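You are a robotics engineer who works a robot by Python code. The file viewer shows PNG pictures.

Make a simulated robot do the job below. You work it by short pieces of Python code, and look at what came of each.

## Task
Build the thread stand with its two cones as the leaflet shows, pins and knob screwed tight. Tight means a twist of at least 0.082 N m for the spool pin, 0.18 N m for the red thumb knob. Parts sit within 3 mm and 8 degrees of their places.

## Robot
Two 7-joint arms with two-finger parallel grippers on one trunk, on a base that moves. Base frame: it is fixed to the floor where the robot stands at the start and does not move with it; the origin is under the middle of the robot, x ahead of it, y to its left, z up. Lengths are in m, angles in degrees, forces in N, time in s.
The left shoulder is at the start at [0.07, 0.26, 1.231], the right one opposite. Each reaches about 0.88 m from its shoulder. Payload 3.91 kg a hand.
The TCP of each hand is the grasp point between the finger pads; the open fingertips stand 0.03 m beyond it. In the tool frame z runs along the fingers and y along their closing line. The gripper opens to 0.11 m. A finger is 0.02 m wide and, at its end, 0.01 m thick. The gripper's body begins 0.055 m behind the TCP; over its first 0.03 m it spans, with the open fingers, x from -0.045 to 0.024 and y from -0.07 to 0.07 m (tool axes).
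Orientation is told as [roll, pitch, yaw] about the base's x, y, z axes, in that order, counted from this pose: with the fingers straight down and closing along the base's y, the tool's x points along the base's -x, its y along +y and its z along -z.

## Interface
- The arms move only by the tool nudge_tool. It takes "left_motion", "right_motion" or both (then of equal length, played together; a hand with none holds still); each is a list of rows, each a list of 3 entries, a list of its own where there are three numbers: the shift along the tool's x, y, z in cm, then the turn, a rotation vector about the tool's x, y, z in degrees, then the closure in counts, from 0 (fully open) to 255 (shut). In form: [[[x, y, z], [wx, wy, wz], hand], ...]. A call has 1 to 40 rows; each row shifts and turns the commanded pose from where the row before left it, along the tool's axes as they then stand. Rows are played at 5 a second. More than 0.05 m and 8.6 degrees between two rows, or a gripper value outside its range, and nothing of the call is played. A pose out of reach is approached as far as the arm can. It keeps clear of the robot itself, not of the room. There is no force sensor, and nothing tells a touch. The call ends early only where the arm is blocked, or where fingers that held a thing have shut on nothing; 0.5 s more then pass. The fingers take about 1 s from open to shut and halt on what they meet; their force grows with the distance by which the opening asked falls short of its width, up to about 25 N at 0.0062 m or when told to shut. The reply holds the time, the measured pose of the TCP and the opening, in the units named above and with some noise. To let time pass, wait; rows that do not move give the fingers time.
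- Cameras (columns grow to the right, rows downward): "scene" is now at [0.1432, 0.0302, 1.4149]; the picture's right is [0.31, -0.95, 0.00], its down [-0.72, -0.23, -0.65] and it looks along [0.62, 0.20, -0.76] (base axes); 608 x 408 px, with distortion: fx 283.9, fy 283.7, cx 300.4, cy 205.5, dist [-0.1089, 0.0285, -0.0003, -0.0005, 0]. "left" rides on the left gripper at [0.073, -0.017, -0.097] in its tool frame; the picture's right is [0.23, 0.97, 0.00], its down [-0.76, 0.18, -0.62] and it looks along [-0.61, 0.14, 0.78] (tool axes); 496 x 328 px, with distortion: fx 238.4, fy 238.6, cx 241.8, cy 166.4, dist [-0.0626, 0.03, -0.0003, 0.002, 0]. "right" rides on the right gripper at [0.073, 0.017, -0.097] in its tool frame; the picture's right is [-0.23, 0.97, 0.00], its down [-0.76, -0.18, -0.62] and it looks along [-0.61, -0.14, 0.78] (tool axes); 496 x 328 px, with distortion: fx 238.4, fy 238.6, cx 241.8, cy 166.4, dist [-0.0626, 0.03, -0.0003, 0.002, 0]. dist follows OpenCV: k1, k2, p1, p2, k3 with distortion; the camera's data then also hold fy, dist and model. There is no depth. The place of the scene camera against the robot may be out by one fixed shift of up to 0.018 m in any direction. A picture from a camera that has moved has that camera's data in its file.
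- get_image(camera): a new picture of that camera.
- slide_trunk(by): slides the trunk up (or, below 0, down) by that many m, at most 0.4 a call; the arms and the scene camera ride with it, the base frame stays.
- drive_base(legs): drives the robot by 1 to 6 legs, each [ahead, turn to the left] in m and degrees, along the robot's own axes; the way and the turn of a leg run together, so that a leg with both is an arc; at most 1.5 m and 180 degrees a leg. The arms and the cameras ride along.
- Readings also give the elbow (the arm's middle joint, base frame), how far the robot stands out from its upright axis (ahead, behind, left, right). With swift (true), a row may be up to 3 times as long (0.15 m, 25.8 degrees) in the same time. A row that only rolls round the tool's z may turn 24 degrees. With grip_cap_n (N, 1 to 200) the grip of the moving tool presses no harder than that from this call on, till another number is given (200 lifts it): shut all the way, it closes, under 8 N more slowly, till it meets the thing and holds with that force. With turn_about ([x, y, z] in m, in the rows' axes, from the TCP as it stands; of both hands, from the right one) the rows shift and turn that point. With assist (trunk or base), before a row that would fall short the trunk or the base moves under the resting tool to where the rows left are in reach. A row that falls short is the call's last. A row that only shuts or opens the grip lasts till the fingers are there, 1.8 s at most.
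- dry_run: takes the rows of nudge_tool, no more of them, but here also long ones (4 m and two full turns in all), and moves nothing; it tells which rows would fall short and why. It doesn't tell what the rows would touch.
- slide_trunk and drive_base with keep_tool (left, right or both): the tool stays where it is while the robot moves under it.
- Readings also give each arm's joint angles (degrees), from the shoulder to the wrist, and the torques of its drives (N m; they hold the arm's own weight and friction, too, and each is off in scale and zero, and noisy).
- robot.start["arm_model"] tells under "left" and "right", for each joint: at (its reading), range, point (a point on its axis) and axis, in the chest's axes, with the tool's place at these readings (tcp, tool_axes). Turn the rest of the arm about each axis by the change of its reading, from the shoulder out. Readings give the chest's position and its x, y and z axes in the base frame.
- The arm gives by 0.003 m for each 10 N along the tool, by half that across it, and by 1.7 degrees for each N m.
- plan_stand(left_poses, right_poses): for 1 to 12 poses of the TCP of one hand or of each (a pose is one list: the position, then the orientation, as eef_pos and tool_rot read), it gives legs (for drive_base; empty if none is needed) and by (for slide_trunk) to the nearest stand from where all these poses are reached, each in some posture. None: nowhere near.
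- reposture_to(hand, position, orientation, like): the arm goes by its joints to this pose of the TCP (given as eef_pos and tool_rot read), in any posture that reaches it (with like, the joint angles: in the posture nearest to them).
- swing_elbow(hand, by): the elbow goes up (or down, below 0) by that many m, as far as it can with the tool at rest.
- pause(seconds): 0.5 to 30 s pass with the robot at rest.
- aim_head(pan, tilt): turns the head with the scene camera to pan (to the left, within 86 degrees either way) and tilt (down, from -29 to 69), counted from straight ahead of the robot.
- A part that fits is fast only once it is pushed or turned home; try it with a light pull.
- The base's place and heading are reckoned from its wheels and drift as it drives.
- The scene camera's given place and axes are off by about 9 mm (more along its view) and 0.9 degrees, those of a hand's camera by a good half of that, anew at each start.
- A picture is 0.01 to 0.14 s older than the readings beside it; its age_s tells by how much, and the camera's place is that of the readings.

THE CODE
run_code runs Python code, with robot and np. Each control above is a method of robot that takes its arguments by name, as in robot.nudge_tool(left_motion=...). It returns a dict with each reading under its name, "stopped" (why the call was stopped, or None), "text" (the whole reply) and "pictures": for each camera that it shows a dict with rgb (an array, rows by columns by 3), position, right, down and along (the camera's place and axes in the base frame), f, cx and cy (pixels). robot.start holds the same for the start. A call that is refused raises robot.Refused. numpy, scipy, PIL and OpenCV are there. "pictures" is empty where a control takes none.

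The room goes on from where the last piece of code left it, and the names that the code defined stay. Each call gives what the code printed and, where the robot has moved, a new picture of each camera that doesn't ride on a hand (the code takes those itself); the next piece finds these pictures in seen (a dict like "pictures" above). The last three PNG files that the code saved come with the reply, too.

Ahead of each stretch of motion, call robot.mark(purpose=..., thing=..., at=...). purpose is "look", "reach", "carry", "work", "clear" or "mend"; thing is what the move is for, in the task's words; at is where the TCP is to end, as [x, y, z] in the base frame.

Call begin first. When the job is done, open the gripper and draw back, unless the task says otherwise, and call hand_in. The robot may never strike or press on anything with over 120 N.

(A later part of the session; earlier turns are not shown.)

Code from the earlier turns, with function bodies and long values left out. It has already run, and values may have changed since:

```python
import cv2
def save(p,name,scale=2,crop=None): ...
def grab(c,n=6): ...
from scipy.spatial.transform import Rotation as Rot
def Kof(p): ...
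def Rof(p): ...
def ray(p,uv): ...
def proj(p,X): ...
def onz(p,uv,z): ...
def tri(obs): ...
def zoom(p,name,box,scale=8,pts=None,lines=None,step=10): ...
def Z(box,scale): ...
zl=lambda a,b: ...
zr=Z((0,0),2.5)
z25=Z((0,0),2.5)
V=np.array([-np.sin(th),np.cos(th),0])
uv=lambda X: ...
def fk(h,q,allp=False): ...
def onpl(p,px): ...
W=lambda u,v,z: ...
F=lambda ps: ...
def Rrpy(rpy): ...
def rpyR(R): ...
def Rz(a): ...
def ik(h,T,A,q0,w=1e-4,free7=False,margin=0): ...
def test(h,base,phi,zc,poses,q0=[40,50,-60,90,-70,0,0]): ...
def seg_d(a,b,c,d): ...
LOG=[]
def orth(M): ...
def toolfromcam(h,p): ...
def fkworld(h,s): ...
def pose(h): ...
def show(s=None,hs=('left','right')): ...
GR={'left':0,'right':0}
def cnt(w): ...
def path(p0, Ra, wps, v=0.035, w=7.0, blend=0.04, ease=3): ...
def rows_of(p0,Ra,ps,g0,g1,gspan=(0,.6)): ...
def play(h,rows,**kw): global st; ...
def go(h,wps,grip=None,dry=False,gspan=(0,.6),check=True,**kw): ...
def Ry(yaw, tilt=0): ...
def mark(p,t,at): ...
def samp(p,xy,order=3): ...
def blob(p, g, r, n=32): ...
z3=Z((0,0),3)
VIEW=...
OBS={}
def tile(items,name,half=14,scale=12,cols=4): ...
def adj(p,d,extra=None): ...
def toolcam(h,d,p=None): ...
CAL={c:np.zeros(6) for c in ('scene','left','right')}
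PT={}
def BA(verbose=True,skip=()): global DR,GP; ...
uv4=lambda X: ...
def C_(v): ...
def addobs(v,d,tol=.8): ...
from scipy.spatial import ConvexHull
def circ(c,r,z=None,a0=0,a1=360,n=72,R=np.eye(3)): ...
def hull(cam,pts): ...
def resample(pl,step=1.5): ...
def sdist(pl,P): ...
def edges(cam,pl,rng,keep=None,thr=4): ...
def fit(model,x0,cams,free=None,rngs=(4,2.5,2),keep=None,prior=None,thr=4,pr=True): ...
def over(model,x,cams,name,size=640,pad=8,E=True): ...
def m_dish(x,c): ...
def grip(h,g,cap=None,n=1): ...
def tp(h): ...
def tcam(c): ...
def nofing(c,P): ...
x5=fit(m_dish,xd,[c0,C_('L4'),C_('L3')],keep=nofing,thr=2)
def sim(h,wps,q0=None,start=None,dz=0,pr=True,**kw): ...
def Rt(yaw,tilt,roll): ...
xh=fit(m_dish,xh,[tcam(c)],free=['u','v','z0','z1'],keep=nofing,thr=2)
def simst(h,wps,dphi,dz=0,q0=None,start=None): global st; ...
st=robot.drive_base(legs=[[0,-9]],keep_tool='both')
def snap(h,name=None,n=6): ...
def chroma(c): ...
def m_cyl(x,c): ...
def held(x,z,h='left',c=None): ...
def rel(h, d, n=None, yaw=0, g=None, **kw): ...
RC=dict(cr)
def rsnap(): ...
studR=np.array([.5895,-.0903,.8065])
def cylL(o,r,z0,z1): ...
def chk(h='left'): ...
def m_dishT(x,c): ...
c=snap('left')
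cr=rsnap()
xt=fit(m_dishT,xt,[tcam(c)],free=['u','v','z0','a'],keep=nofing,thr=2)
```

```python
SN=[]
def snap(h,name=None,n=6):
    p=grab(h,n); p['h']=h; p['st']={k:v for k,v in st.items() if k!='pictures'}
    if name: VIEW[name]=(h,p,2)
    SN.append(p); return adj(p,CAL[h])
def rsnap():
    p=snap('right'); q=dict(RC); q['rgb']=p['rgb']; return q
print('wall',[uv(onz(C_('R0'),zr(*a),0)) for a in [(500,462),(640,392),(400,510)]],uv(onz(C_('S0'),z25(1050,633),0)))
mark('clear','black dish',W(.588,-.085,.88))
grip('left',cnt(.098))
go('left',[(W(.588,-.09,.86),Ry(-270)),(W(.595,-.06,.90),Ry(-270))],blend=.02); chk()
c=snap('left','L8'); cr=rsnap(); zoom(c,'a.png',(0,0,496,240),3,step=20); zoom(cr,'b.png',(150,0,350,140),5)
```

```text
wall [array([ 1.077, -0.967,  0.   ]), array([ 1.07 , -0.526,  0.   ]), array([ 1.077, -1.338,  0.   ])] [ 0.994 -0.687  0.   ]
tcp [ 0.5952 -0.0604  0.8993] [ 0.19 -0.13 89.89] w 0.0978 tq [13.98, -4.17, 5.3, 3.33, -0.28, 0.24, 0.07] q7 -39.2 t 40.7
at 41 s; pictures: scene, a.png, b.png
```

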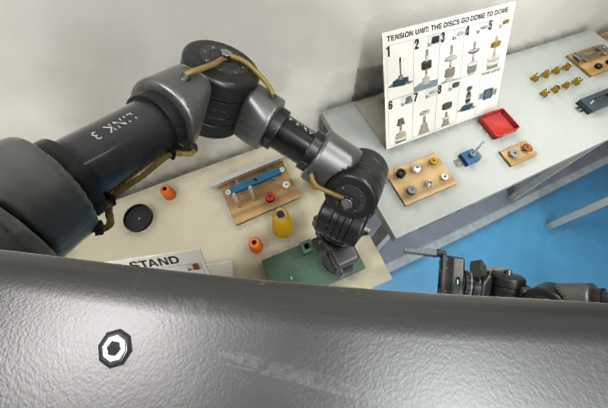

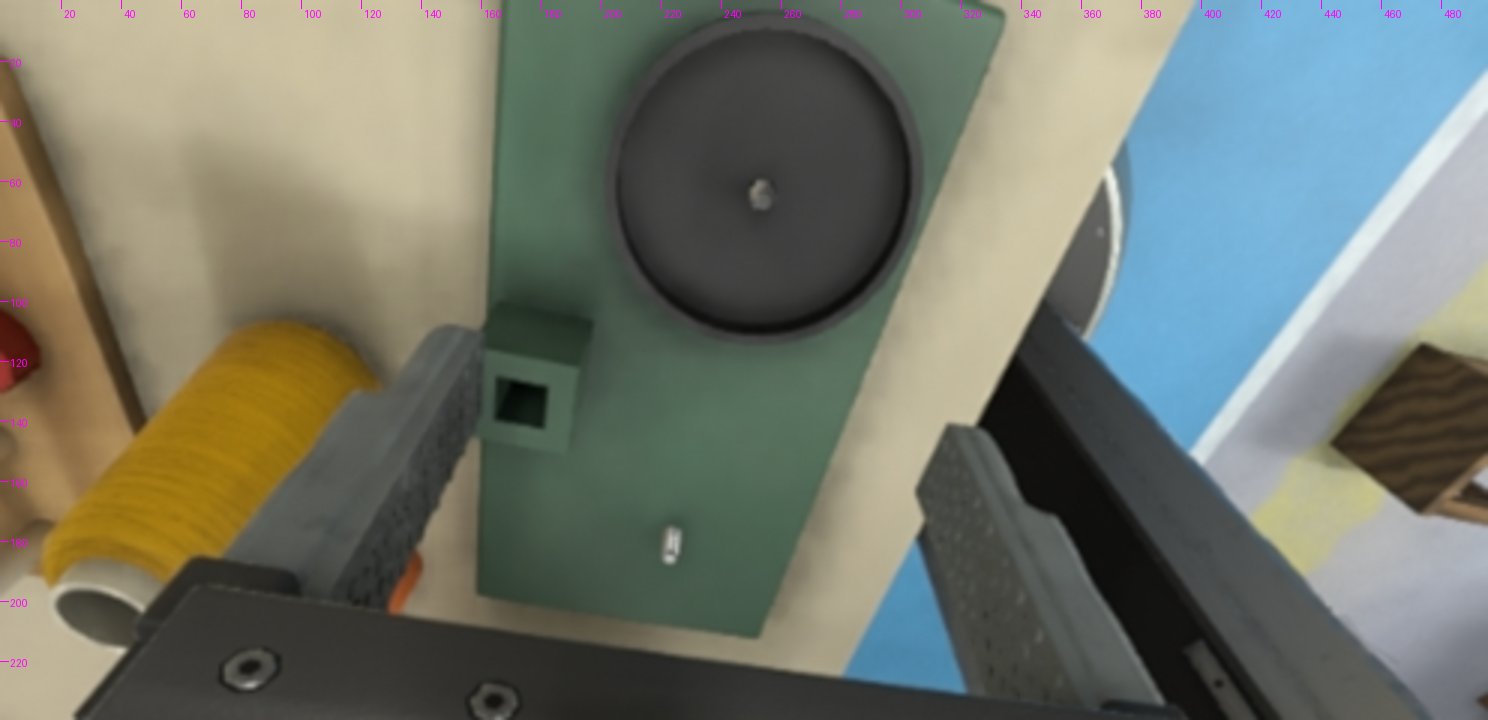

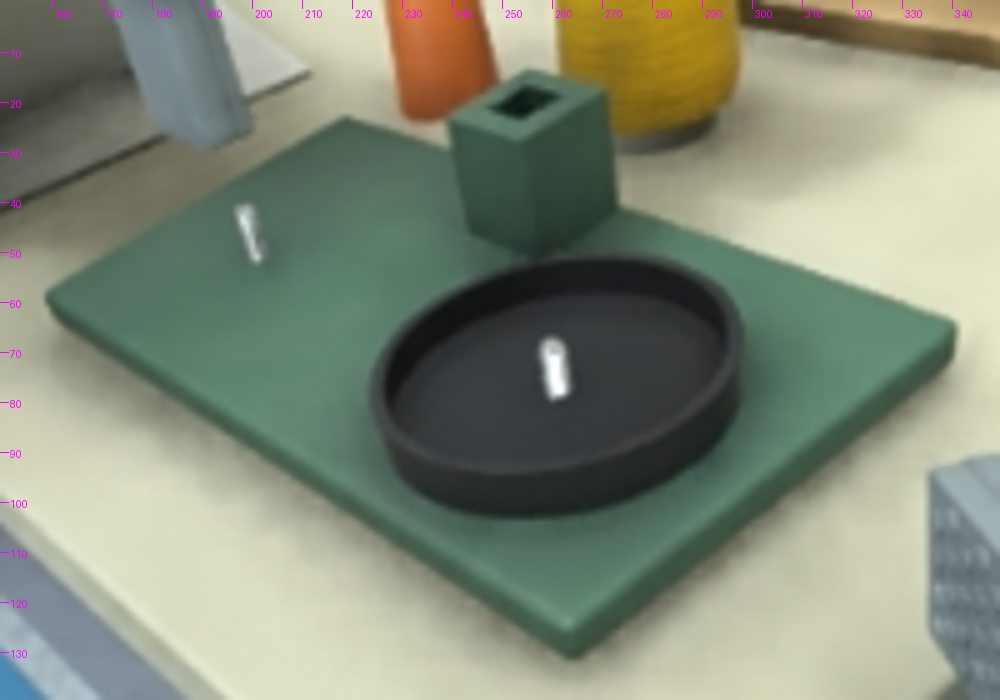

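```python
def PL(x,a,b,z): return W(x['u'],x['v'],z)+Rz(x['yaw']*573)@W(a,b,0)
def sq(x,a0,ha,hb,z): return np.array([PL(x,a0+i*ha,j*hb,z) for i,j in ((1,1),(1,-1),(-1,-1),(-1,1),(1,1))])
def dense(P,n=12): return np.concatenate([np.linspace(P[i],P[i+1],n,endpoint=False) for i in range(len(P)-1)]+[P[-1:]])
def hull3(c,P):
    Y=(P-c['position'])@Rof(c); v=ConvexHull(Y[:,:2]/Y[:,2:]).vertices; return proj(c,dense(P[np.r_[v,v[0]]],12 if len(v)<14 else 1))
def m_plate(x,c,parts='psht'):
    z=x['z']; o=[]
    if 'p' in parts: o.append(hull3(c,np.r_[sq(x,0,x['b'],x['a'],z),sq(x,0,x['b'],x['a'],z-x['th'])]))
    if 's' in parts: o.append(hull3(c,np.r_[sq(x,x['su'],x['s'],x['s'],z),sq(x,x['su'],x['s'],x['s'],z+x['sh'])]))
    if 'h' in parts: o.append(proj(c,sq(x,x['su'],x['hs'],x['hs'],z+x['sh'])))
    if 't' in parts:
        for s_,z0 in ((1,x.get('zl',0)),(-1,.003)):
            q=PL(x,x['tu'],s_*x['tv'],0); o.append(hull(c,[circ(q,.003,z+z0,n=24),circ(q,.003,z+x['tz']-.001,n=24),circ(q,.0022,z+x['tz'],n=24)]))
    return o
def nodish(c,P):
    ok=nofing(c,P)
    for o in DISHES:
        pl=hull(c,[circ(o,.0435,.792),circ(o,.0435,.806)]).astype(np.float32); m=proj(c,o+[0,0,.803])[0]
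        ok&=np.array([cv2.pointPolygonTest(pl,(float(a),float(b)),False)<0 or np.hypot(a-m[0],b-m[1])<14 for a,b in P])
    return ok
DISHES=[W(.589,-.09,0)]
rs=[p for p in SN if p['h']=='right']+[VIEW['R7'][1]]
for p in rs: print(p['position'],p['along'],p['right'])
cr0=adj(rs[0],CAL['right'])
xp=dict(u=.603,v=-.026,yaw=-.0018,z=.793,th=.012,a=.12,b=.06,su=.043,s=.014,sh=.034,hs=.0068,tu=-.012,tv=.065,tz=.016)
xp=fit(m_plate,xp,[c,cr0],keep=nodish,rngs=(4,3,2,1.5),thr=2); over(m_plate,xp,[c,cr0],'a.png',size=800)
xq=fit(m_dish,dict(xh,u=.589,v=-.09,z0=.793,z1=.805),[c,cr0],free=['u','v','z0','z1'],thr=2)
xq=fit(m_dish,xq,[c],free=['u','v','z0','z1'],thr=2)
```

```text
[ 0.4978 -0.1354  0.9656] [ 0.0792  0.6047 -0.7925] [ 0.901  -0.3835 -0.2026]
[ 0.4994 -0.1339  0.966 ] [ 0.0814  0.6053 -0.7918] [ 0.9012 -0.384  -0.2009]
{'u': 0.6018, 'v': -0.0258, 'yaw': -0.0016, 'z': 0.7919, 'th': 0.0112, 'a': 0.1183, 'b': 0.0609, 'su': 0.0425, 's': 0.0146, 'sh': 0.0327, 'hs': 0.0072, 'tu': -0.0118, 'tv': 0.0646, 'tz': 0.0153} n 896 med 0.12
{'u': 0.5887, 'v': -0.0898, 'z0': 0.7931, 'z1': 0.805} n 690 med 0.18
{'u': 0.5887, 'v': -0.0898, 'z0': 0.7901, 'z1': 0.8049} n 438 med 0.12
at 41 s; pictures: a.png
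```

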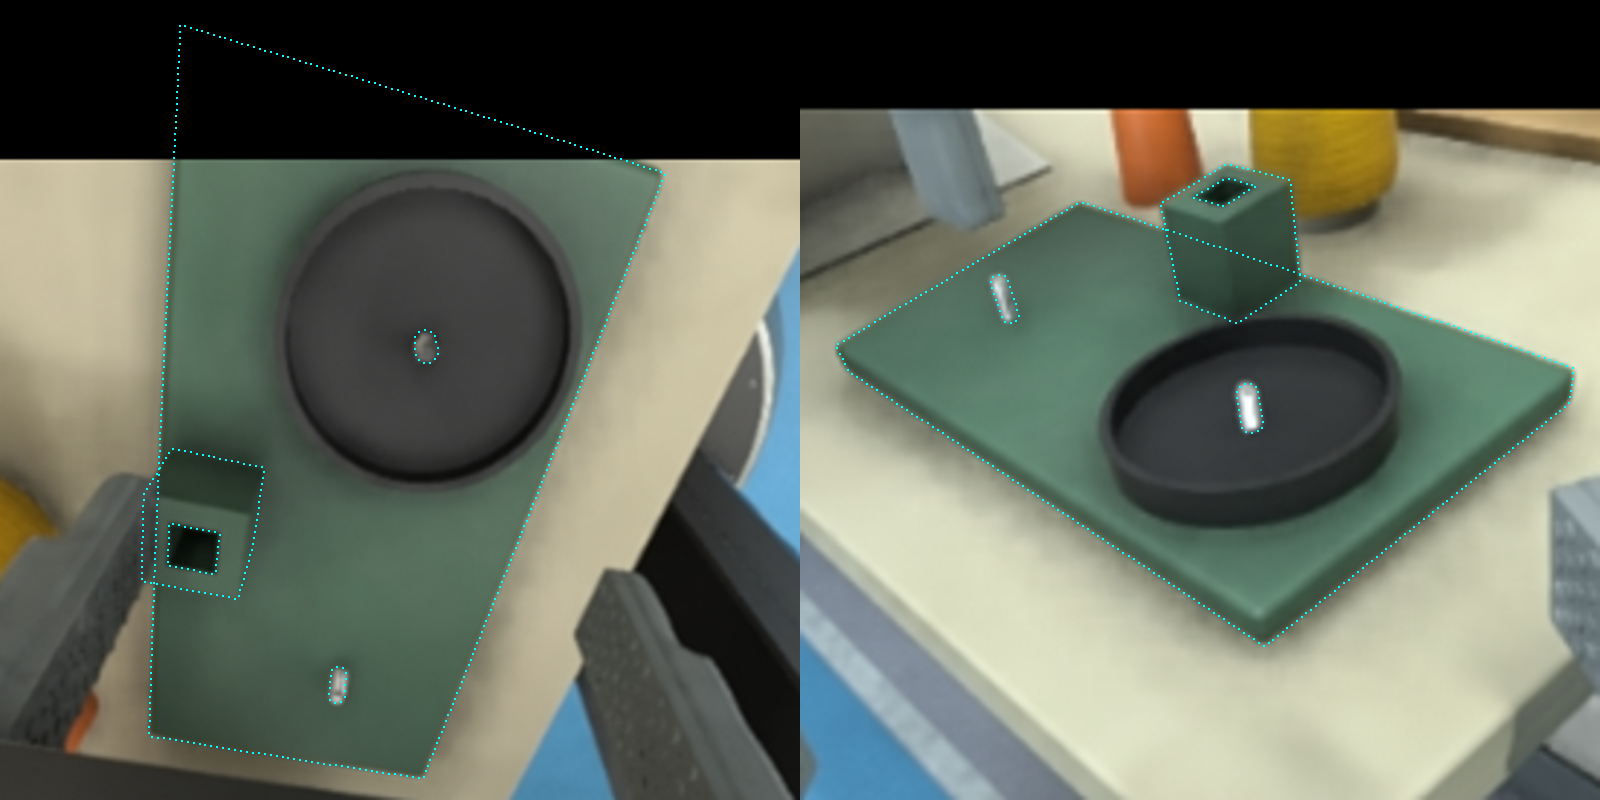

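```python
for s in LOG[-8:]:
    print(s['t'],uv4(np.array(s['right_eef_pos'])),s['robot x, y, heading'],s['chest position'],'L',uv4(np.array(s['left_eef_pos'])),'FK',uv4(Rz(-10.9)@fk('left',s['left_joint angles'])[0]+[.302,.216,1.381]),'FKr',uv4(Rz(-10.9)@fk('right',s['right_joint angles'])[0]+[.302,.216,1.381]))
print(seen['scene']['position'],seen['scene']['along'])
```

```text
30.6 [ 0.4643 -0.2151  0.8696] [0.3028, 0.2174, -2.2] [0.3022, 0.2161, 1.3813] L [ 0.5862 -0.0473  0.8692] FK [ 0.5607 -0.08    0.8682] FKr [ 0.4135 -0.2275  0.8697]
34.6 [ 0.4648 -0.2136  0.87  ] [0.3026, 0.2158, -10.9] [0.3012, 0.2151, 1.3813] L [ 0.5894 -0.091   0.8427] FK [ 0.5894 -0.0914  0.8425] FKr [ 0.4658 -0.2133  0.8696]
35.8 [ 0.4645 -0.2131  0.8698] [0.3026, 0.2158, -10.9] [0.3009, 0.2167, 1.3818] L [ 0.5906 -0.094   0.8401] FK [ 0.5908 -0.094   0.8395] FKr [ 0.4662 -0.213   0.8691]
36.4 [ 0.4648 -0.214   0.8697] [0.3026, 0.2158, -10.9] [0.3013, 0.2149, 1.381] L [ 0.5891 -0.0924  0.8395] FK [ 0.5905 -0.0921  0.8396] FKr [ 0.4667 -0.2133  0.8701]
37.3 [ 0.4646 -0.2136  0.87  ] [0.3026, 0.2158, -10.9] [0.3002, 0.215, 1.3803] L [ 0.5878 -0.0912  0.835 ] FK [ 0.5886 -0.0916  0.8347] FKr [ 0.4658 -0.2133  0.8696]
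38.3 [ 0.4647 -0.2133  0.87  ] [0.3026, 0.2158, -10.9] [0.3001, 0.216, 1.3804] L [ 0.5883 -0.0917  0.8259] FK [ 0.5891 -0.0923  0.8259] FKr [ 0.4661 -0.2127  0.871 ]
39.2 [ 0.4644 -0.2136  0.8699] [0.3026, 0.2158, -10.9] [0.3014, 0.2165, 1.381] L [ 0.5886 -0.092   0.8236] FK [ 0.5893 -0.0919  0.8248] FKr [ 0.4665 -0.214   0.8713]
40.7 [ 0.4648 -0.2137  0.8699] [0.3026, 0.2158, -10.9] [0.3014, 0.2162, 1.3807] L [ 0.5948 -0.06    0.9   ] FK [ 0.5956 -0.06    0.9007] FKr [ 0.4661 -0.2127  0.871 ]
[0.4223 0.1984 1.5397] [ 0.4038 -0.0422 -0.9139]
at 41 s; pictures: none, as the robot has not moved
```

```python
def pose(h):
    p=robot.get_image(camera=h)['pictures'][h]
    t1,R1_=toolfromcam(h,p); t2,R2=np.array(st[h+'_eef_pos']),Rrpy(st[h+'_tool_rot'])
    return .5*t1+.5*t2,orth(.6*R1_+.4*R2)
RC=dict(cr0)
mark('reach','black dish',W(.922,.375,.812))
wp=[(W(.66,-.01,.955),Ry(-270)),(W(.80,.04,.955),Ry(-270)),(W(.84,.06,.955),Ry(-270))]
wp2=[(W(.89,.28,.93),Ry(-280)),(W(.921,.375,.89),Ry(-285)),(W(.921,.375,.85),Ry(-285))]
sim('left',wp+wp2)
go('left',wp); c=snap('left','L9'); zoom(c,'a.png',(0,0,496,240),3,step=20,pts=np.array(list(PT.values())))
go('left',wp2); show(hs=['left']); c=snap('left','L10')
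x2=fit(m_dish,dict(x5,u=.9219,v=.3749),[c],free=['u','v','z0','z1'],keep=nofing,thr=2,rngs=(4,2.5,1.5)); zoom(c,'b.png',(0,0,496,240),2,step=20,lines=[circ(W(x2['u'],x2['v'],x2['z1']),x2['r'])]); chk()
```

```text
left 23 rows; q [  72.   63. -126.   92.  -38.  -10. -138.] err 0.000 elbow [0.86 0.5  1.3 ] leaflet 0.18 
    min [  70.  -11. -126.   92.  -74.  -23. -138.] max [  82.   65. -113.  114.  -38.  -10.  -38.]
t 46.5 stopped None
left uvz [0.9223 0.3761 0.8514] rot [0.4, 0.1, 92.7] w 0.0978 
  q [70.5, 63.2, -123.5, 91.8, -39.3, -9.8, -139.7] tq [12.22, 6.23, 4.16, 1.49, -0.16, 0.15, -0.01] elb [0.853 0.507 1.302]
{'u': 0.9227, 'v': 0.3765, 'z0': 0.7794, 'z1': 0.7907} n 443 med 0.1
tcp [0.9228 0.3764 0.851 ] [ 0.29  0.11 74.71] w 0.0978 tq [12.22, 6.23, 4.16, 1.49, -0.16, 0.15, -0.01] q7 -139.7 t 46.5
at 47 s; pictures: scene, a.png, b.png
```

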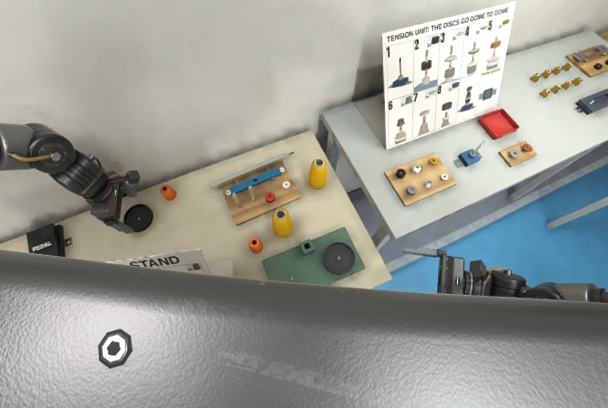

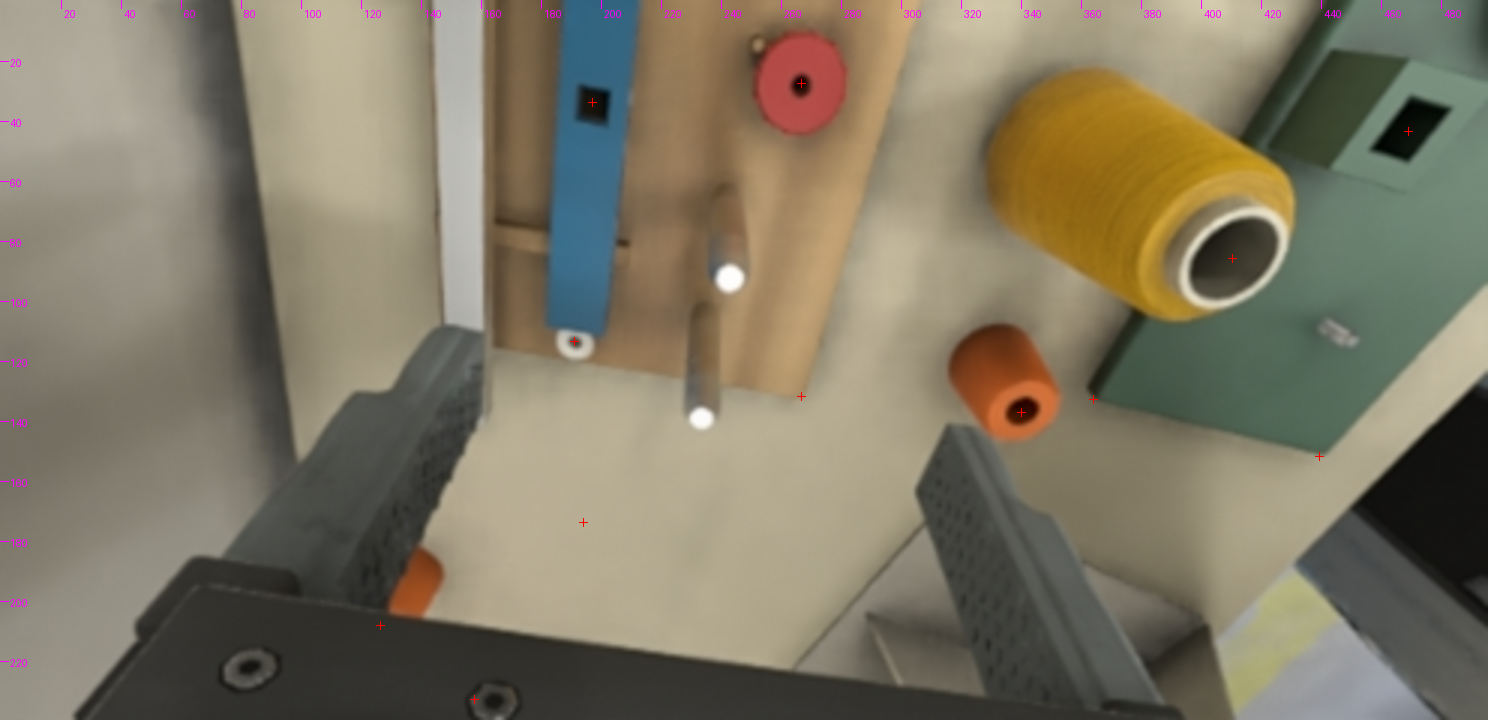

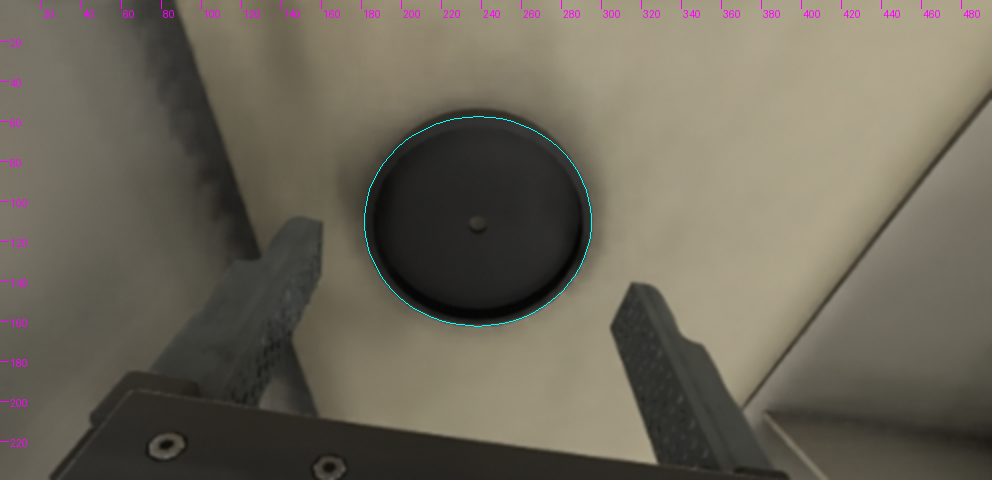

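```python
rel('left',(0,0,-.039),n=5); grip('left',255); chk()
c=snap('left'); xh=fit(m_dish,dict(xh,u=.001),[tcam(c)],free=['u','v','z0','z1'],keep=nofing,thr=2)
assert .081<st['left_gripper_width']<.086
mark('carry','black dish',W(.591,.039,.826))
wp=[(W(.915,.365,.90),Ry(-285)),(W(.83,.10,.96),Ry(-315)),(W(.76,.04,.96),Ry(-340)),(W(.645,.039,.95),Ry(-360)),(W(.640,.039,.872),Ry(-360))]
sim('left',wp); go('left',wp,blend=.025); chk()
c=snap('left'); cr=rsnap(); zoom(c,'a.png',(0,0,496,240),3,step=20); zoom(cr,'b.png',(150,0,350,140),5)
xh=fit(m_dish,xh,[tcam(c)],free=['u','v','z0','z1'],keep=nofing,thr=2)
```

```text
tcp [0.9234 0.3764 0.8121] [ 0.34  0.12 74.68] w 0.0827 tq [12.06, 6.94, 3.36, 1.2, -0.08, 0.17, 0.02] q7 -140.9 t 49.0
{'u': -0.0002, 'v': 0.0002, 'z0': -0.0316, 'z1': -0.0201} n 440 med 0.1
left 23 rows; q [  69.    3. -124.  112.  -64.  -32. -133.] err 0.000 elbow [0.84 0.13 1.23] leaflet 0.14 
    min [  66.    2. -124.   86.  -70.  -32. -141.] max [  83.   65. -117.  122.  -35.   -8. -117.]
tcp [0.6415 0.0397 0.869 ] [ 0.01 -0.44  0.17] w 0.0827 tq [14.86, 0.24, 5.03, 4.65, -0.11, 0.1, 0.07] q7 -132.7 t 54.0
{'u': -0.0003, 'v': 0.0002, 'z0': -0.0315, 'z1': -0.02} n 442 med 0.11
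at 54 s; pictures: scene, a.png, b.png
```

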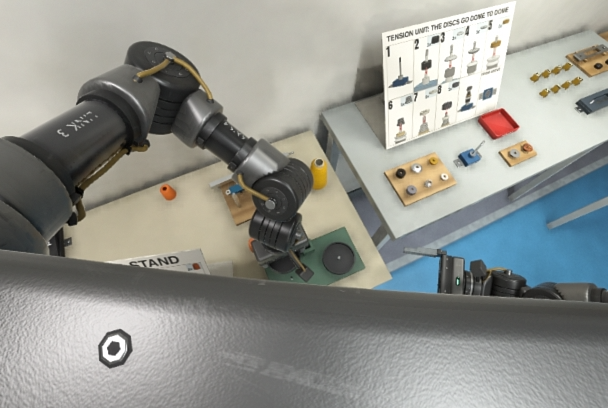

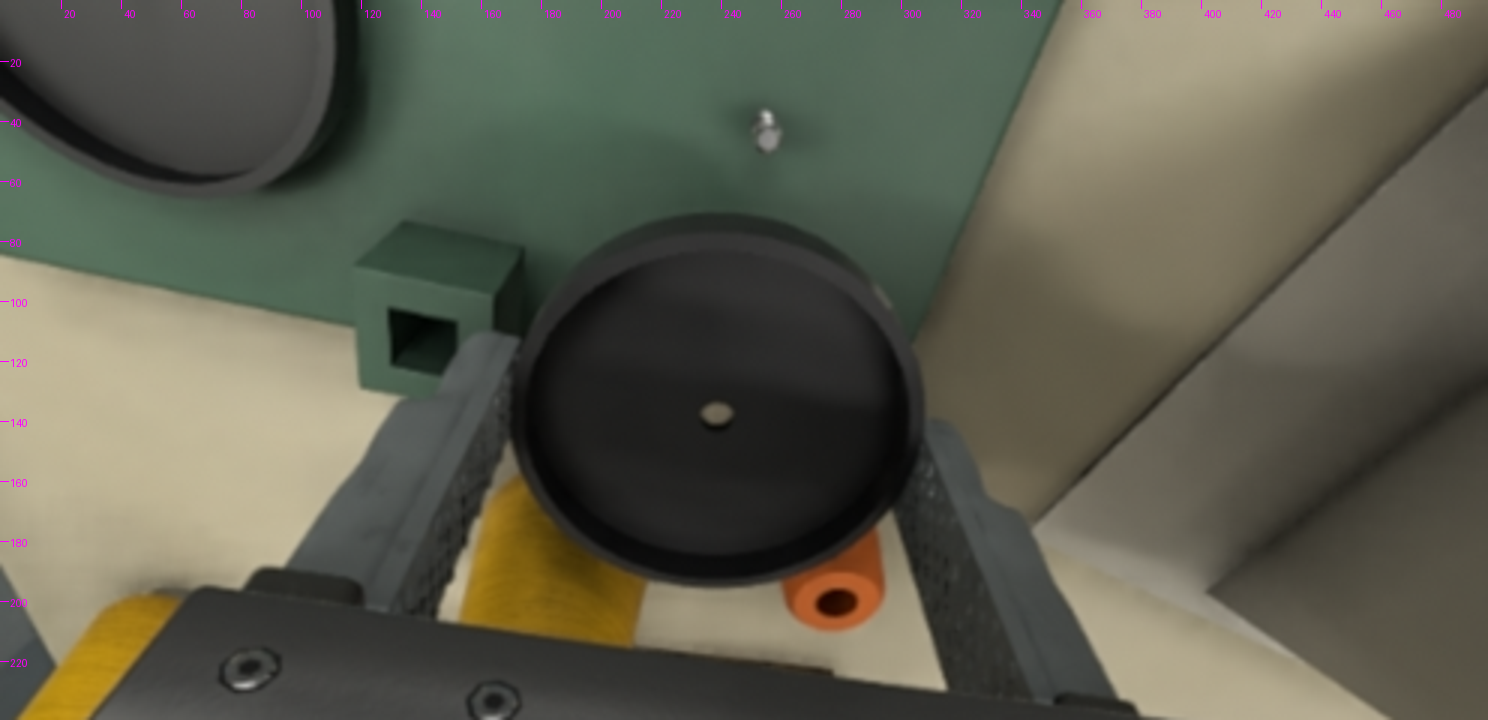

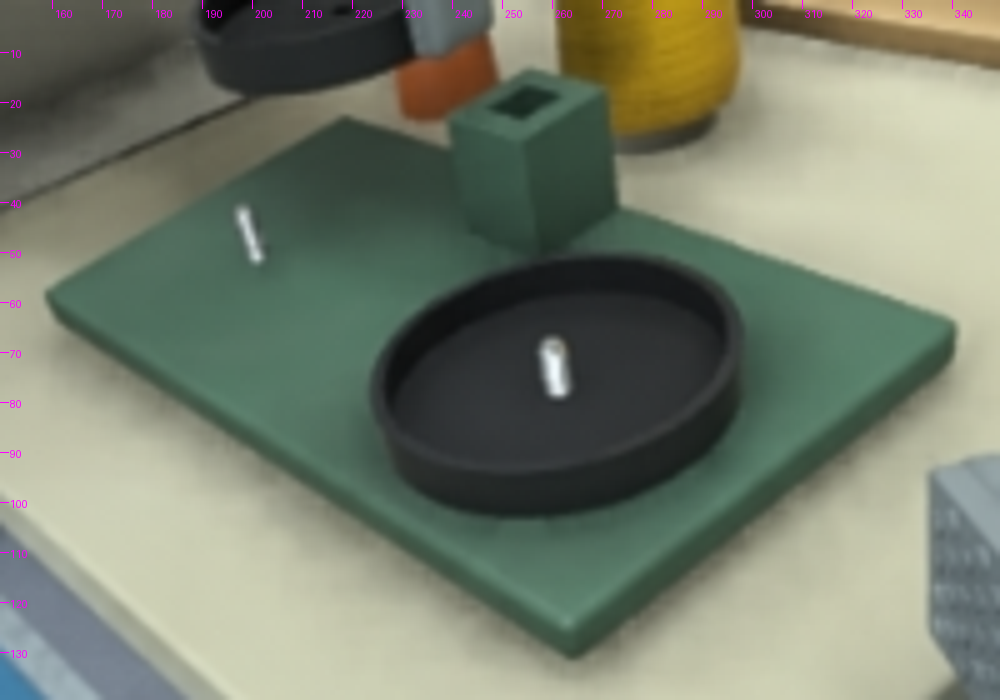

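```python
CMD={h:pose(h) for h in ('left','right')}
def play(h,rows,**kw):
    global st
    for i in range(0,len(rows),40):
        ch=rows[i:i+40]
        st=robot.nudge_tool(**{h+'_motion':ch},**kw); LOG.append({k:v for k,v in st.items() if k!='pictures'})
        GR[h]=ch[-1][2]; p,R=CMD[h]; a=np.array(kw.get('turn_about',[0,0,0]),float); p=p+R@a
        for s_,w_,g in ch: p=p+R@np.array(s_)/100; R=R@Rot.from_rotvec(w_,degrees=True).as_matrix()
        CMD[h]=(p-R@a,R)
        if st['stopped']: print('STOPPED',st['text']); CMD[h]=pose(h); return False
    return True
def blend(h,k=.25):
    p,R=pose(h); CMD[h]=((1-k)*CMD[h][0]+k*p,orth((1-k)*CMD[h][1]+k*R))
def go(h,wps,grip=None,dry=False,gspan=(0,.6),check=True,cap=None,**kw):
    p0,Ra=CMD[h]; rows=rows_of(p0,Ra,path(p0,Ra,wps,**kw),GR[h],GR[h] if grip is None else grip,gspan)
    if check or dry:
        r=robot.dry_run(**{h+'_motion':rows[:40]})
        if dry or 'every row is in reach' not in r['text']:
            print('DRY',len(rows),r['text'])
            if not dry: raise Exception('not in reach')
            return
    ok=play(h,rows,**({'grip_cap_n':cap} if cap else {})); blend(h)
    if not ok: raise Exception('stopped')
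def rel(h,d,n=None,yaw=0,g=None,**kw):
    p,R=CMD[h]; D=W(*d); n=n or max(2,int(np.ceil(np.linalg.norm(D)/.012)))
    s=np.linspace(0,1,n+1); s=s*s*(3-2*s) if n>3 else s
    ps=[(p+D*f,Rz(yaw*f)@R,f) for f in s[1:]]
    return play(h,rows_of(p,R,ps,GR[h],GR[h] if g is None else g,(0,1)),**kw)
def chk(h='left'):
    print('tcp',*tp(h),'-cmd',(uv4(pose(h)[0]-CMD[h][0])*1000),'w',st[h+'_gripper_width'],'tq',st[h+'_joint torques'],'q7',st[h+'_joint angles'][6],'t',st['t'])
g,r_=blob(c,z3(768,139),3.3); print(g,r_,z3(768,139))
T=onz(c,g,.808); xl=fit(m_dish,dict(xh,u=.641,v=.04,z0=.8375,z1=.849),[c],free=['u','v','z0','z1'],keep=nofing,thr=2)
p,R=toolfromcam('left',SN[-2]); Hh=p+R@Ry(0).T@W(xh['u'],xh['v'],xh['z0'])
print('stud',uv4(T),'hole',uv4(Hh),'model',uv4(PL(xp,xp['tu'],xp['tv'],.808)))
studL=uv4(T); d=uv4(T-Hh); p,R=CMD['left']
go('left',[(p+W(d[0]*.9,d[1],-.006),R),(p+W(d[0],d[1],d[2]+.0025),R)],v=.02,blend=.01); chk()
c=snap('left'); cr=rsnap(); print('hole',uv4(held(xh,xh['z0'])))
zoom(c,'a.png',(218,118,258,158),12,lines=cylL(studL,.0024,studL[2],studL[2]),step=5); zoom(cr,'b.png',(160,10,240,70),8,lines=cylL(studL,.003,.792,studL[2])+[circ(held(xh,xh['z0']+.003),.0035)])
```

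```text
[255.7473  46.0697] 3.365146446943653 [255.5     45.8333]
{'u': 0.6418, 'v': 0.0399, 'z0': 0.8385, 'z1': 0.8498} n 439 med 0.11
stud [0.5927 0.04   0.808 ] hole [0.642 0.04  0.838] model [0.5911 0.039  0.808 ]
tcp [0.5899 0.0364 0.841 ] [ 0.05 -0.43  0.09] -cmd [-1.8 -2.4 -0.3] w 0.0827 tq [12.78, -2.61, 4.59, 5.18, -0.14, 0.07, 0.1] q7 -127.8 t 55.7
hole [0.5898 0.0366 0.8095]
at 56 s; pictures: scene, a.png, b.png
```

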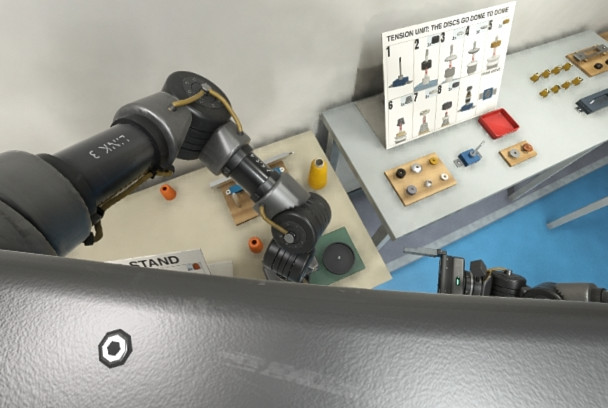

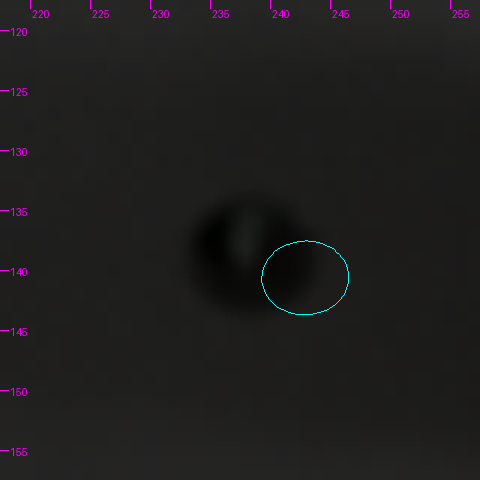

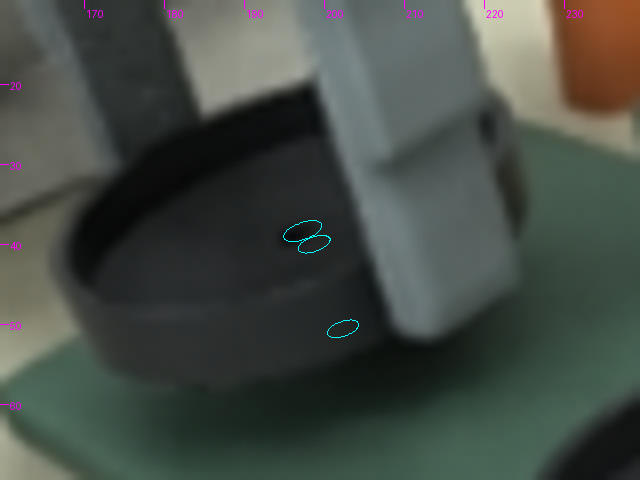

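```python
HELD=[]
def free_(c,P):
    ok=nodish(c,P)
    if c['h']=='left':
        for pts in HELD:
            pl=hull(tcam(c),pts).astype(np.float32); ok&=np.array([cv2.pointPolygonTest(pl,(float(a),float(b)),True)<-2 for a,b in P])
    return ok
HELD=[[circ(W(xh['u'],xh['v'],z),.0425) for z in (xh['z0'],xh['z1'])]]
mp=lambda x,c:m_plate(x,c,'psh')
for k in (-4,-2):
    ck=adj(SN[k],CAL['left'])
    y=fit(mp,xp,[ck],free=['u','v','z','yaw'],keep=free_,thr=2,rngs=(4,2.5,1.5))
    p,R=toolfromcam('left',SN[k]); print('stud',uv4(PL(y,y['tu'],y['tv'],y['z']+.016)),'hole',uv4(p+R@Ry(0).T@W(xh['u'],xh['v'],xh['z0'])))
over(mp,y,[ck],'a.png',size=1200)
xt=fit(m_dishT,dict(xh,a=0),[tcam(c)],free=['u','v','z0','a'],keep=nofing,thr=2)
for s in LOG[-2:]: print(s['left_joint angles'],uv4(np.array(s['left_eef_pos'])),uv4(Rz(-10.9)@fk('left',s['left_joint angles'])[0]+[.302,.216,1.381]))
```

```text
{'u': 0.6035, 'v': -0.0248, 'z': 0.7938, 'yaw': -0.0019} n 285 med 0.15
stud [0.593  0.04   0.8098] hole [0.642 0.04  0.838]
{'u': 0.6019, 'v': -0.0258, 'z': 0.792, 'yaw': -0.0016} n 418 med 0.1
stud [0.5912 0.039  0.808 ] hole [0.5892 0.0362 0.8101]
{'u': -0.0003, 'v': 0.0002, 'z0': -0.0316, 'a': -0.0001} n 443 med 0.12
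[68.8, 2.5, -124.7, 111.6, -64.1, -32.6, -132.7] [0.641  0.0396 0.8685] [0.6415 0.04   0.8691]
[63.2, -4.1, -127.6, 108.1, -64.5, -36.2, -127.8] [0.5905 0.0368 0.8405] [0.5902 0.0374 0.8419]
at 56 s; pictures: a.png
```

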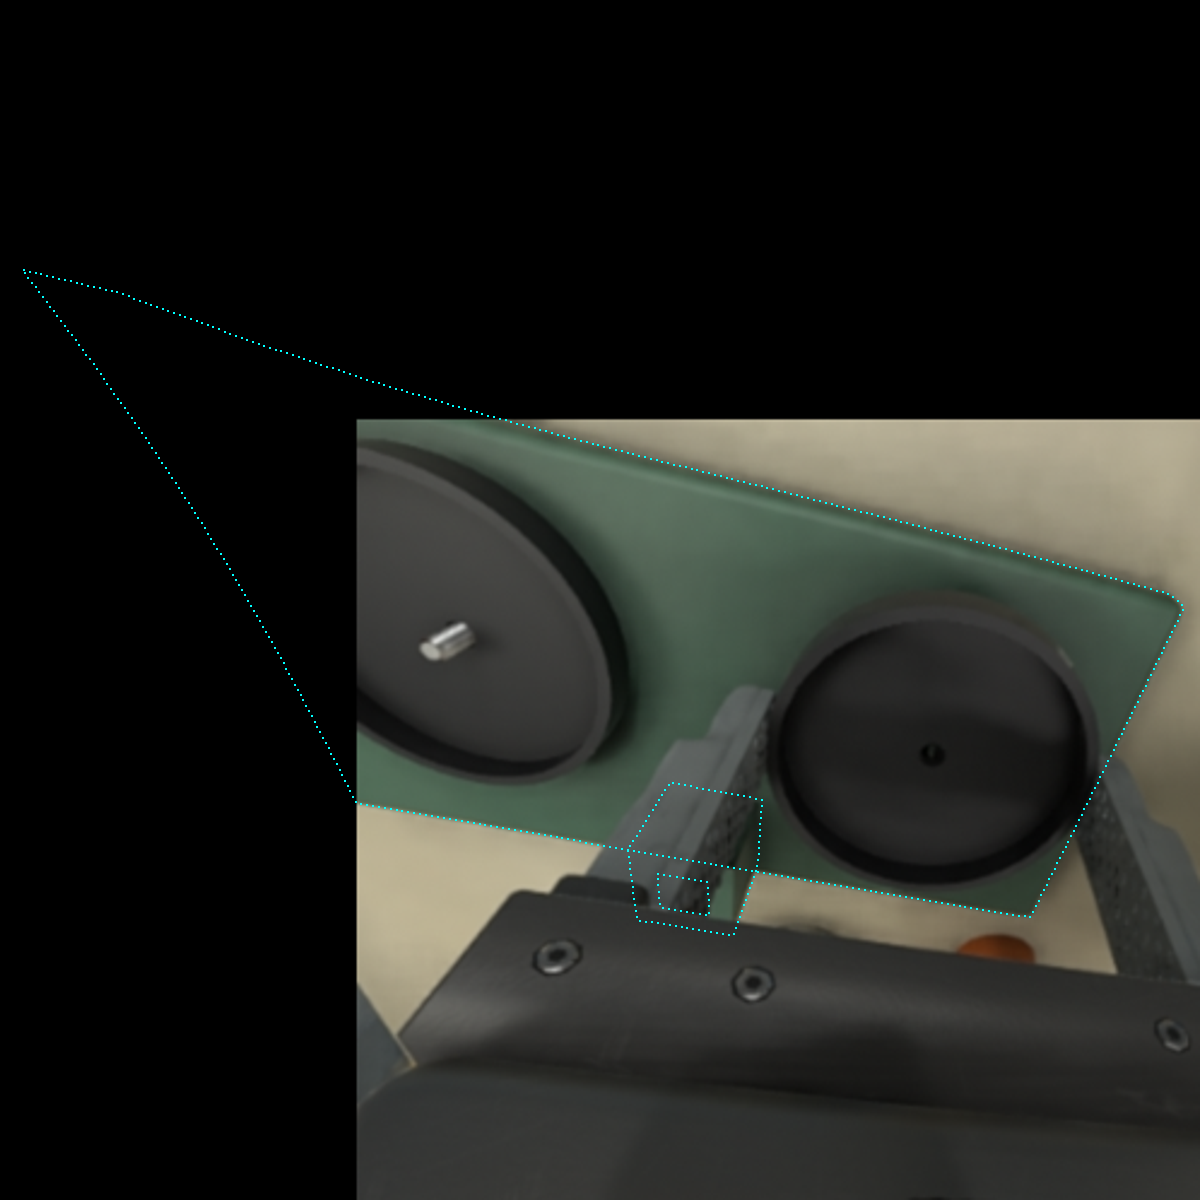

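```python
def wait(s=.5):
    global st
    st=robot.pause(seconds=s); LOG.append({k:v for k,v in st.items() if k!='pictures'})
def offs(side=1):
    global c
    c=snap('left'); y=fit(mp,xp,[c],free=['u','v','z','yaw'],keep=free_,thr=2,rngs=(4,2.5,1.5))
    p,R=toolfromcam('left',SN[-1]); d=uv4(PL(y,y['tu'],side*y['tv'],y['z']+.016)-(p+R@Ry(0).T@W(xh['u'],xh['v'],xh['z0']))); print('stud-hole mm',d*1000); return d
wait(); chk(); d=offs()
```

```text
tcp [0.5897 0.0365 0.8412] [ 0.01 -0.41  0.17] -cmd [-1.9 -2.4 -0.2] w 0.0827 tq [13.52, -2.13, 4.26, 4.07, -0.22, 0.14, 0.1] q7 -127.8 t 56.2
{'u': 0.6018, 'v': -0.0258, 'z': 0.792, 'yaw': -0.0016} n 416 med 0.1
stud-hole mm [ 2.1  2.8 -2.2]
at 56 s; pictures: scene
```

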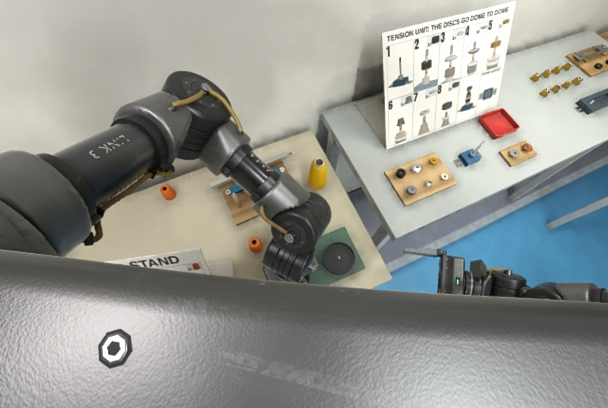

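```python
rel('left',(d[0],d[1],-.0005),n=2); chk(); d=offs()
zoom(c,'a.png',(218,118,258,158),12,lines=cylL((.5912,.039),.0024,.808,.808),step=5)
for k in (-4,-2,-1): print(SN[k]['position'],SN[k]['along'],SN[k]['right'])
```

```text
tcp [0.5928 0.0409 0.8412] [ 0.06 -0.33  0.25] -cmd [-0.9 -0.8  0.3] w 0.0827 tq [13.74, -1.02, 4.75, 4.66, -0.11, 0.04, 0.07] q7 -128.4 t 56.9
{'u': 0.6017, 'v': -0.0251, 'z': 0.791, 'yaw': -0.0015} n 357 med 0.1
stud-hole mm [-1.8 -1.2 -2. ]
[0.4848 0.1774 0.9378] [ 0.538   0.3249 -0.7778] [-0.5184  0.8551 -0.0014]
[0.4847 0.1774 0.938 ] [ 0.5376  0.3247 -0.7781] [-0.5185  0.8551 -0.0015]
[0.4872 0.1827 0.9369] [ 0.5348  0.3265 -0.7793] [-0.5205  0.8539  0.0006]
at 57 s; pictures: scene, a.png
```

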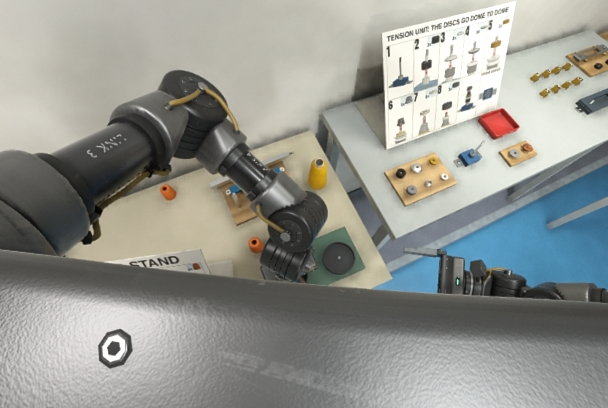

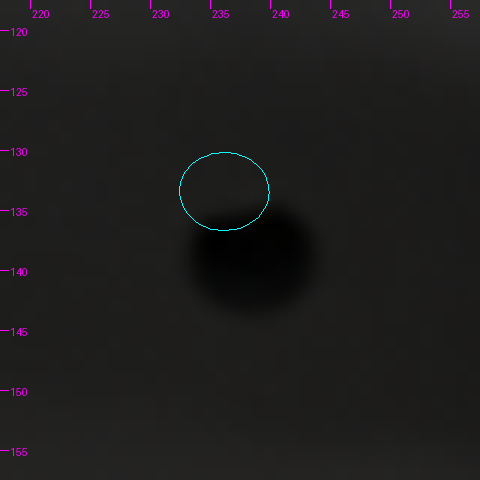

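```python
rel('left',(d[0]*.6,d[1]*.6,-.001),n=3); chk(); d=offs()
zoom(c,'a.png',(218,118,258,158),12,lines=cylL((.5912,.039),.0024,.808,.808),step=5)
```

```text
tcp [0.5922 0.0397 0.8404] [ 0.07 -0.32  0.16] -cmd [-0.5 -1.2  0.5] w 0.0827 tq [13.07, -3.01, 3.68, 4.04, -0.16, 0.15, -0.05] q7 -128.1 t 57.8
{'u': 0.6028, 'v': -0.025, 'z': 0.7909, 'yaw': -0.0016} n 371 med 0.1
stud-hole mm [-0.4  0.  -2.1]
at 58 s; pictures: scene, a.png
```

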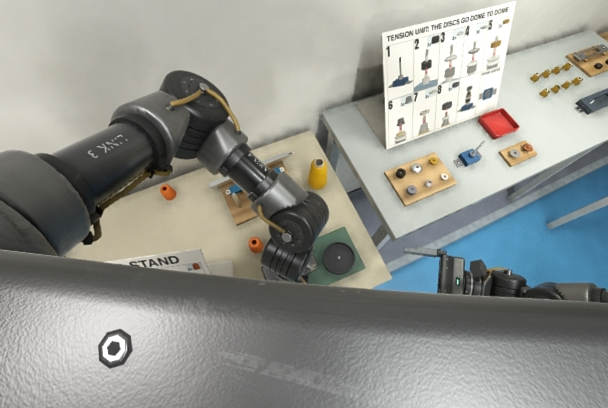

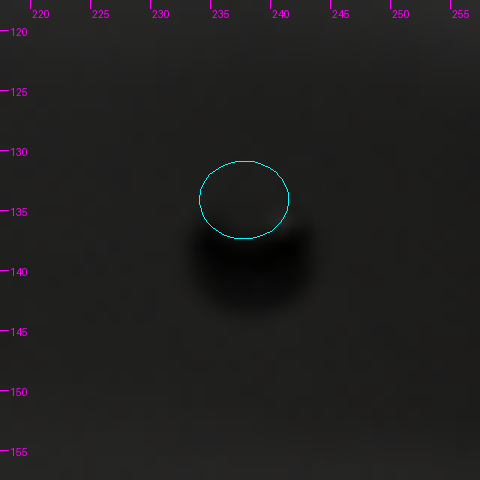

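```python
rel('left',(-.0002,0,-.005),n=4); chk(); d=offs()
zoom(c,'a.png',(218,118,258,158),12,step=5)
xt=fit(m_dishT,dict(xh,a=0),[tcam(c)],free=['u','v','z0','a'],keep=nofing,thr=2)
```

```text
tcp [0.5914 0.0406 0.8364] [ 0.   -0.34  0.2 ] -cmd [-1.1 -0.3  1.5] w 0.0827 tq [12.34, -3.03, 3.72, 4.83, -0.12, 0.41, -0.03] q7 -128.8 t 58.7
{'u': 0.6026, 'v': -0.0248, 'z': 0.7902, 'yaw': -0.0015} n 408 med 0.1
stud-hole mm [ 0.6 -0.1  2.2]
{'u': -0.0003, 'v': 0.0002, 'z0': -0.0315, 'a': -0.0001} n 443 med 0.12
at 59 s; pictures: scene, a.png
```

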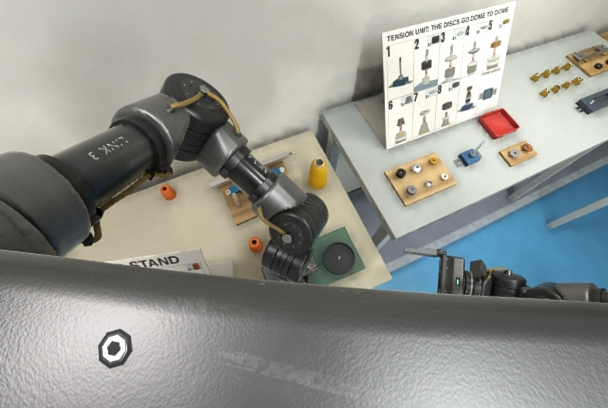

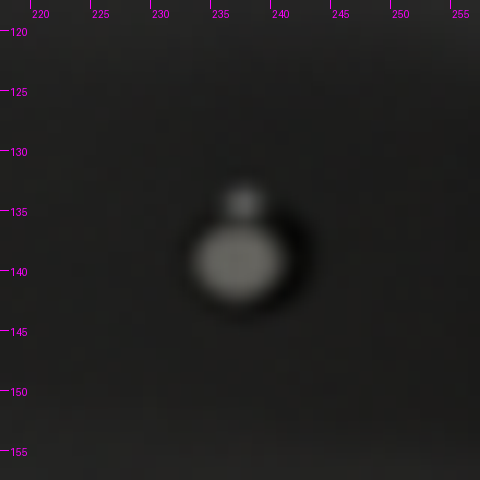

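```python
rel('left',(0,-.0002,-.0133),n=5); chk(); d=offs()
zoom(c,'a.png',(218,118,258,158),12,step=5)
addobs('L9',dict(pinA=(z3(729,278),4.7),pinB=(z3(701,418),3.8),knob=(z3(801,85),3.5),barh=(z3(593,105),6),eyeL=(z3(575,342),2.3),or1=(z3(1022,411),5.3)))
addobs('L3',dict(pinA=(z3(564,608),2.3),pinB=(z3(568,535),2.8)))
addobs('L2',dict(pinA=(z3(405,128),2.3),pinB=(z3(483,112),2.3)))
addobs('R2',dict(pinA=(z3(1034,182),2),pinB=(z3(1101,139),2)))
for n in ('pinA','pinB','knob','barh','eyeL','or1'):
    X,e=tri([(C_(v),OBS[v,n][0]) for v in ('L9','L3','L2','R2','L5') if (v,n) in OBS]); print(n,uv4(X),e)
```

```text
tcp [0.5914 0.04   0.8251] [ 0.14 -0.43  0.07] -cmd [-1.1 -0.8  3.5] w 0.0827 tq [11.98, -2.23, 3.7, 2.88, -0.04, 0.1, 0.14] q7 -132.5 t 60.0
{'u': 0.602, 'v': -0.025, 'z': 0.7915, 'yaw': -0.0015} n 389 med 0.1
stud-hole mm [ 0.2 -0.1 13.6]
pinA [0.8368 0.0488 0.8659] [[-0.4, -0.4], [-0.3, 0.1], [0.1, 0.1], [0.1, -0.1]]
pinB [0.8351 0.0936 0.8661] [[-0.4, -0.3], [-0.0, 0.0], [-0.2, -0.1], [0.2, -0.2]]
knob [0.823  0.0063 0.8016] [[-0.1, -0.4], [-0.1, 0.1], [0.1, -0.0], [0.1, -0.1]]
barh [0.8853 0.0255 0.8055] [[-0.1, -0.7], [-0.1, 0.1], [0.0, -0.0], [0.2, -0.1]]
eyeL [0.8823 0.109  0.8029] [[-0.2, -0.2], [0.1, 0.1], [-0.0, -0.1], [0.1, -0.1]]
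or1 [0.7095 0.0915 0.8182] [[-0.0, 0.2], [0.1, -0.2]]
at 60 s; pictures: scene, a.png
```

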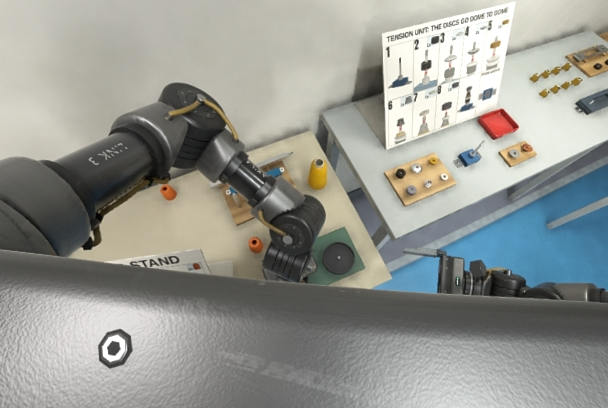

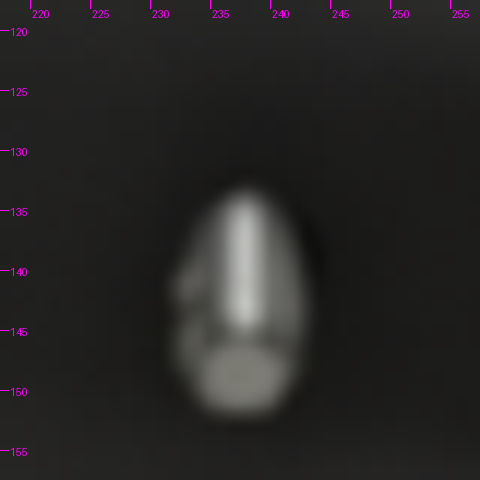

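```python
mark('clear','black dish',W(.591,.04,.88))
grip('left',cnt(.096)); HELD=[]; DISHES=[W(.5887,-.09,0),W(.5912,.039,0)]
mark('reach','spool pin',W(.8368,.0488,.857))
wp=[(W(.592,.038,.885),Ry(0)),(W(.62,.0,.95),Ry(50)),(W(.76,.02,.955),Ry(130)),(W(.8368,.0488,.945),Ry(175)),(W(.8368,.0488,.905),Ry(180))]
sim('left',wp); go('left',wp,grip=cnt(.03),gspan=(.2,.8),blend=.02,w=8); chk()
c=snap('left','L11'); cr=rsnap(); zoom(c,'a.png',(100,0,400,240),4,step=20,lines=cylL((.8368,.0488),.005,.786,.866)); zoom(cr,'b.png',(150,0,350,140),4)
```

```text
left 31 rows; q [  70.   25. -103.   96.  -70.  -20.    9.] err 0.000 elbow [0.9  0.26 1.25] leaflet 0.15 
    min [  61.   -4. -127.   96.  -77.  -37. -131.] max [  76.   25. -103.  119.  -64.  -18.    9.]
tcp [0.836  0.0461 0.9057] [  -0.09   -0.1  -180.07] -cmd [-0.6 -2.1  0.5] w 0.03 tq [17.93, 2.15, 5.76, 2.71, -0.24, -0.01, 0.04] q7 11.2 t 66.9
at 67 s; pictures: scene, a.png, b.png
```

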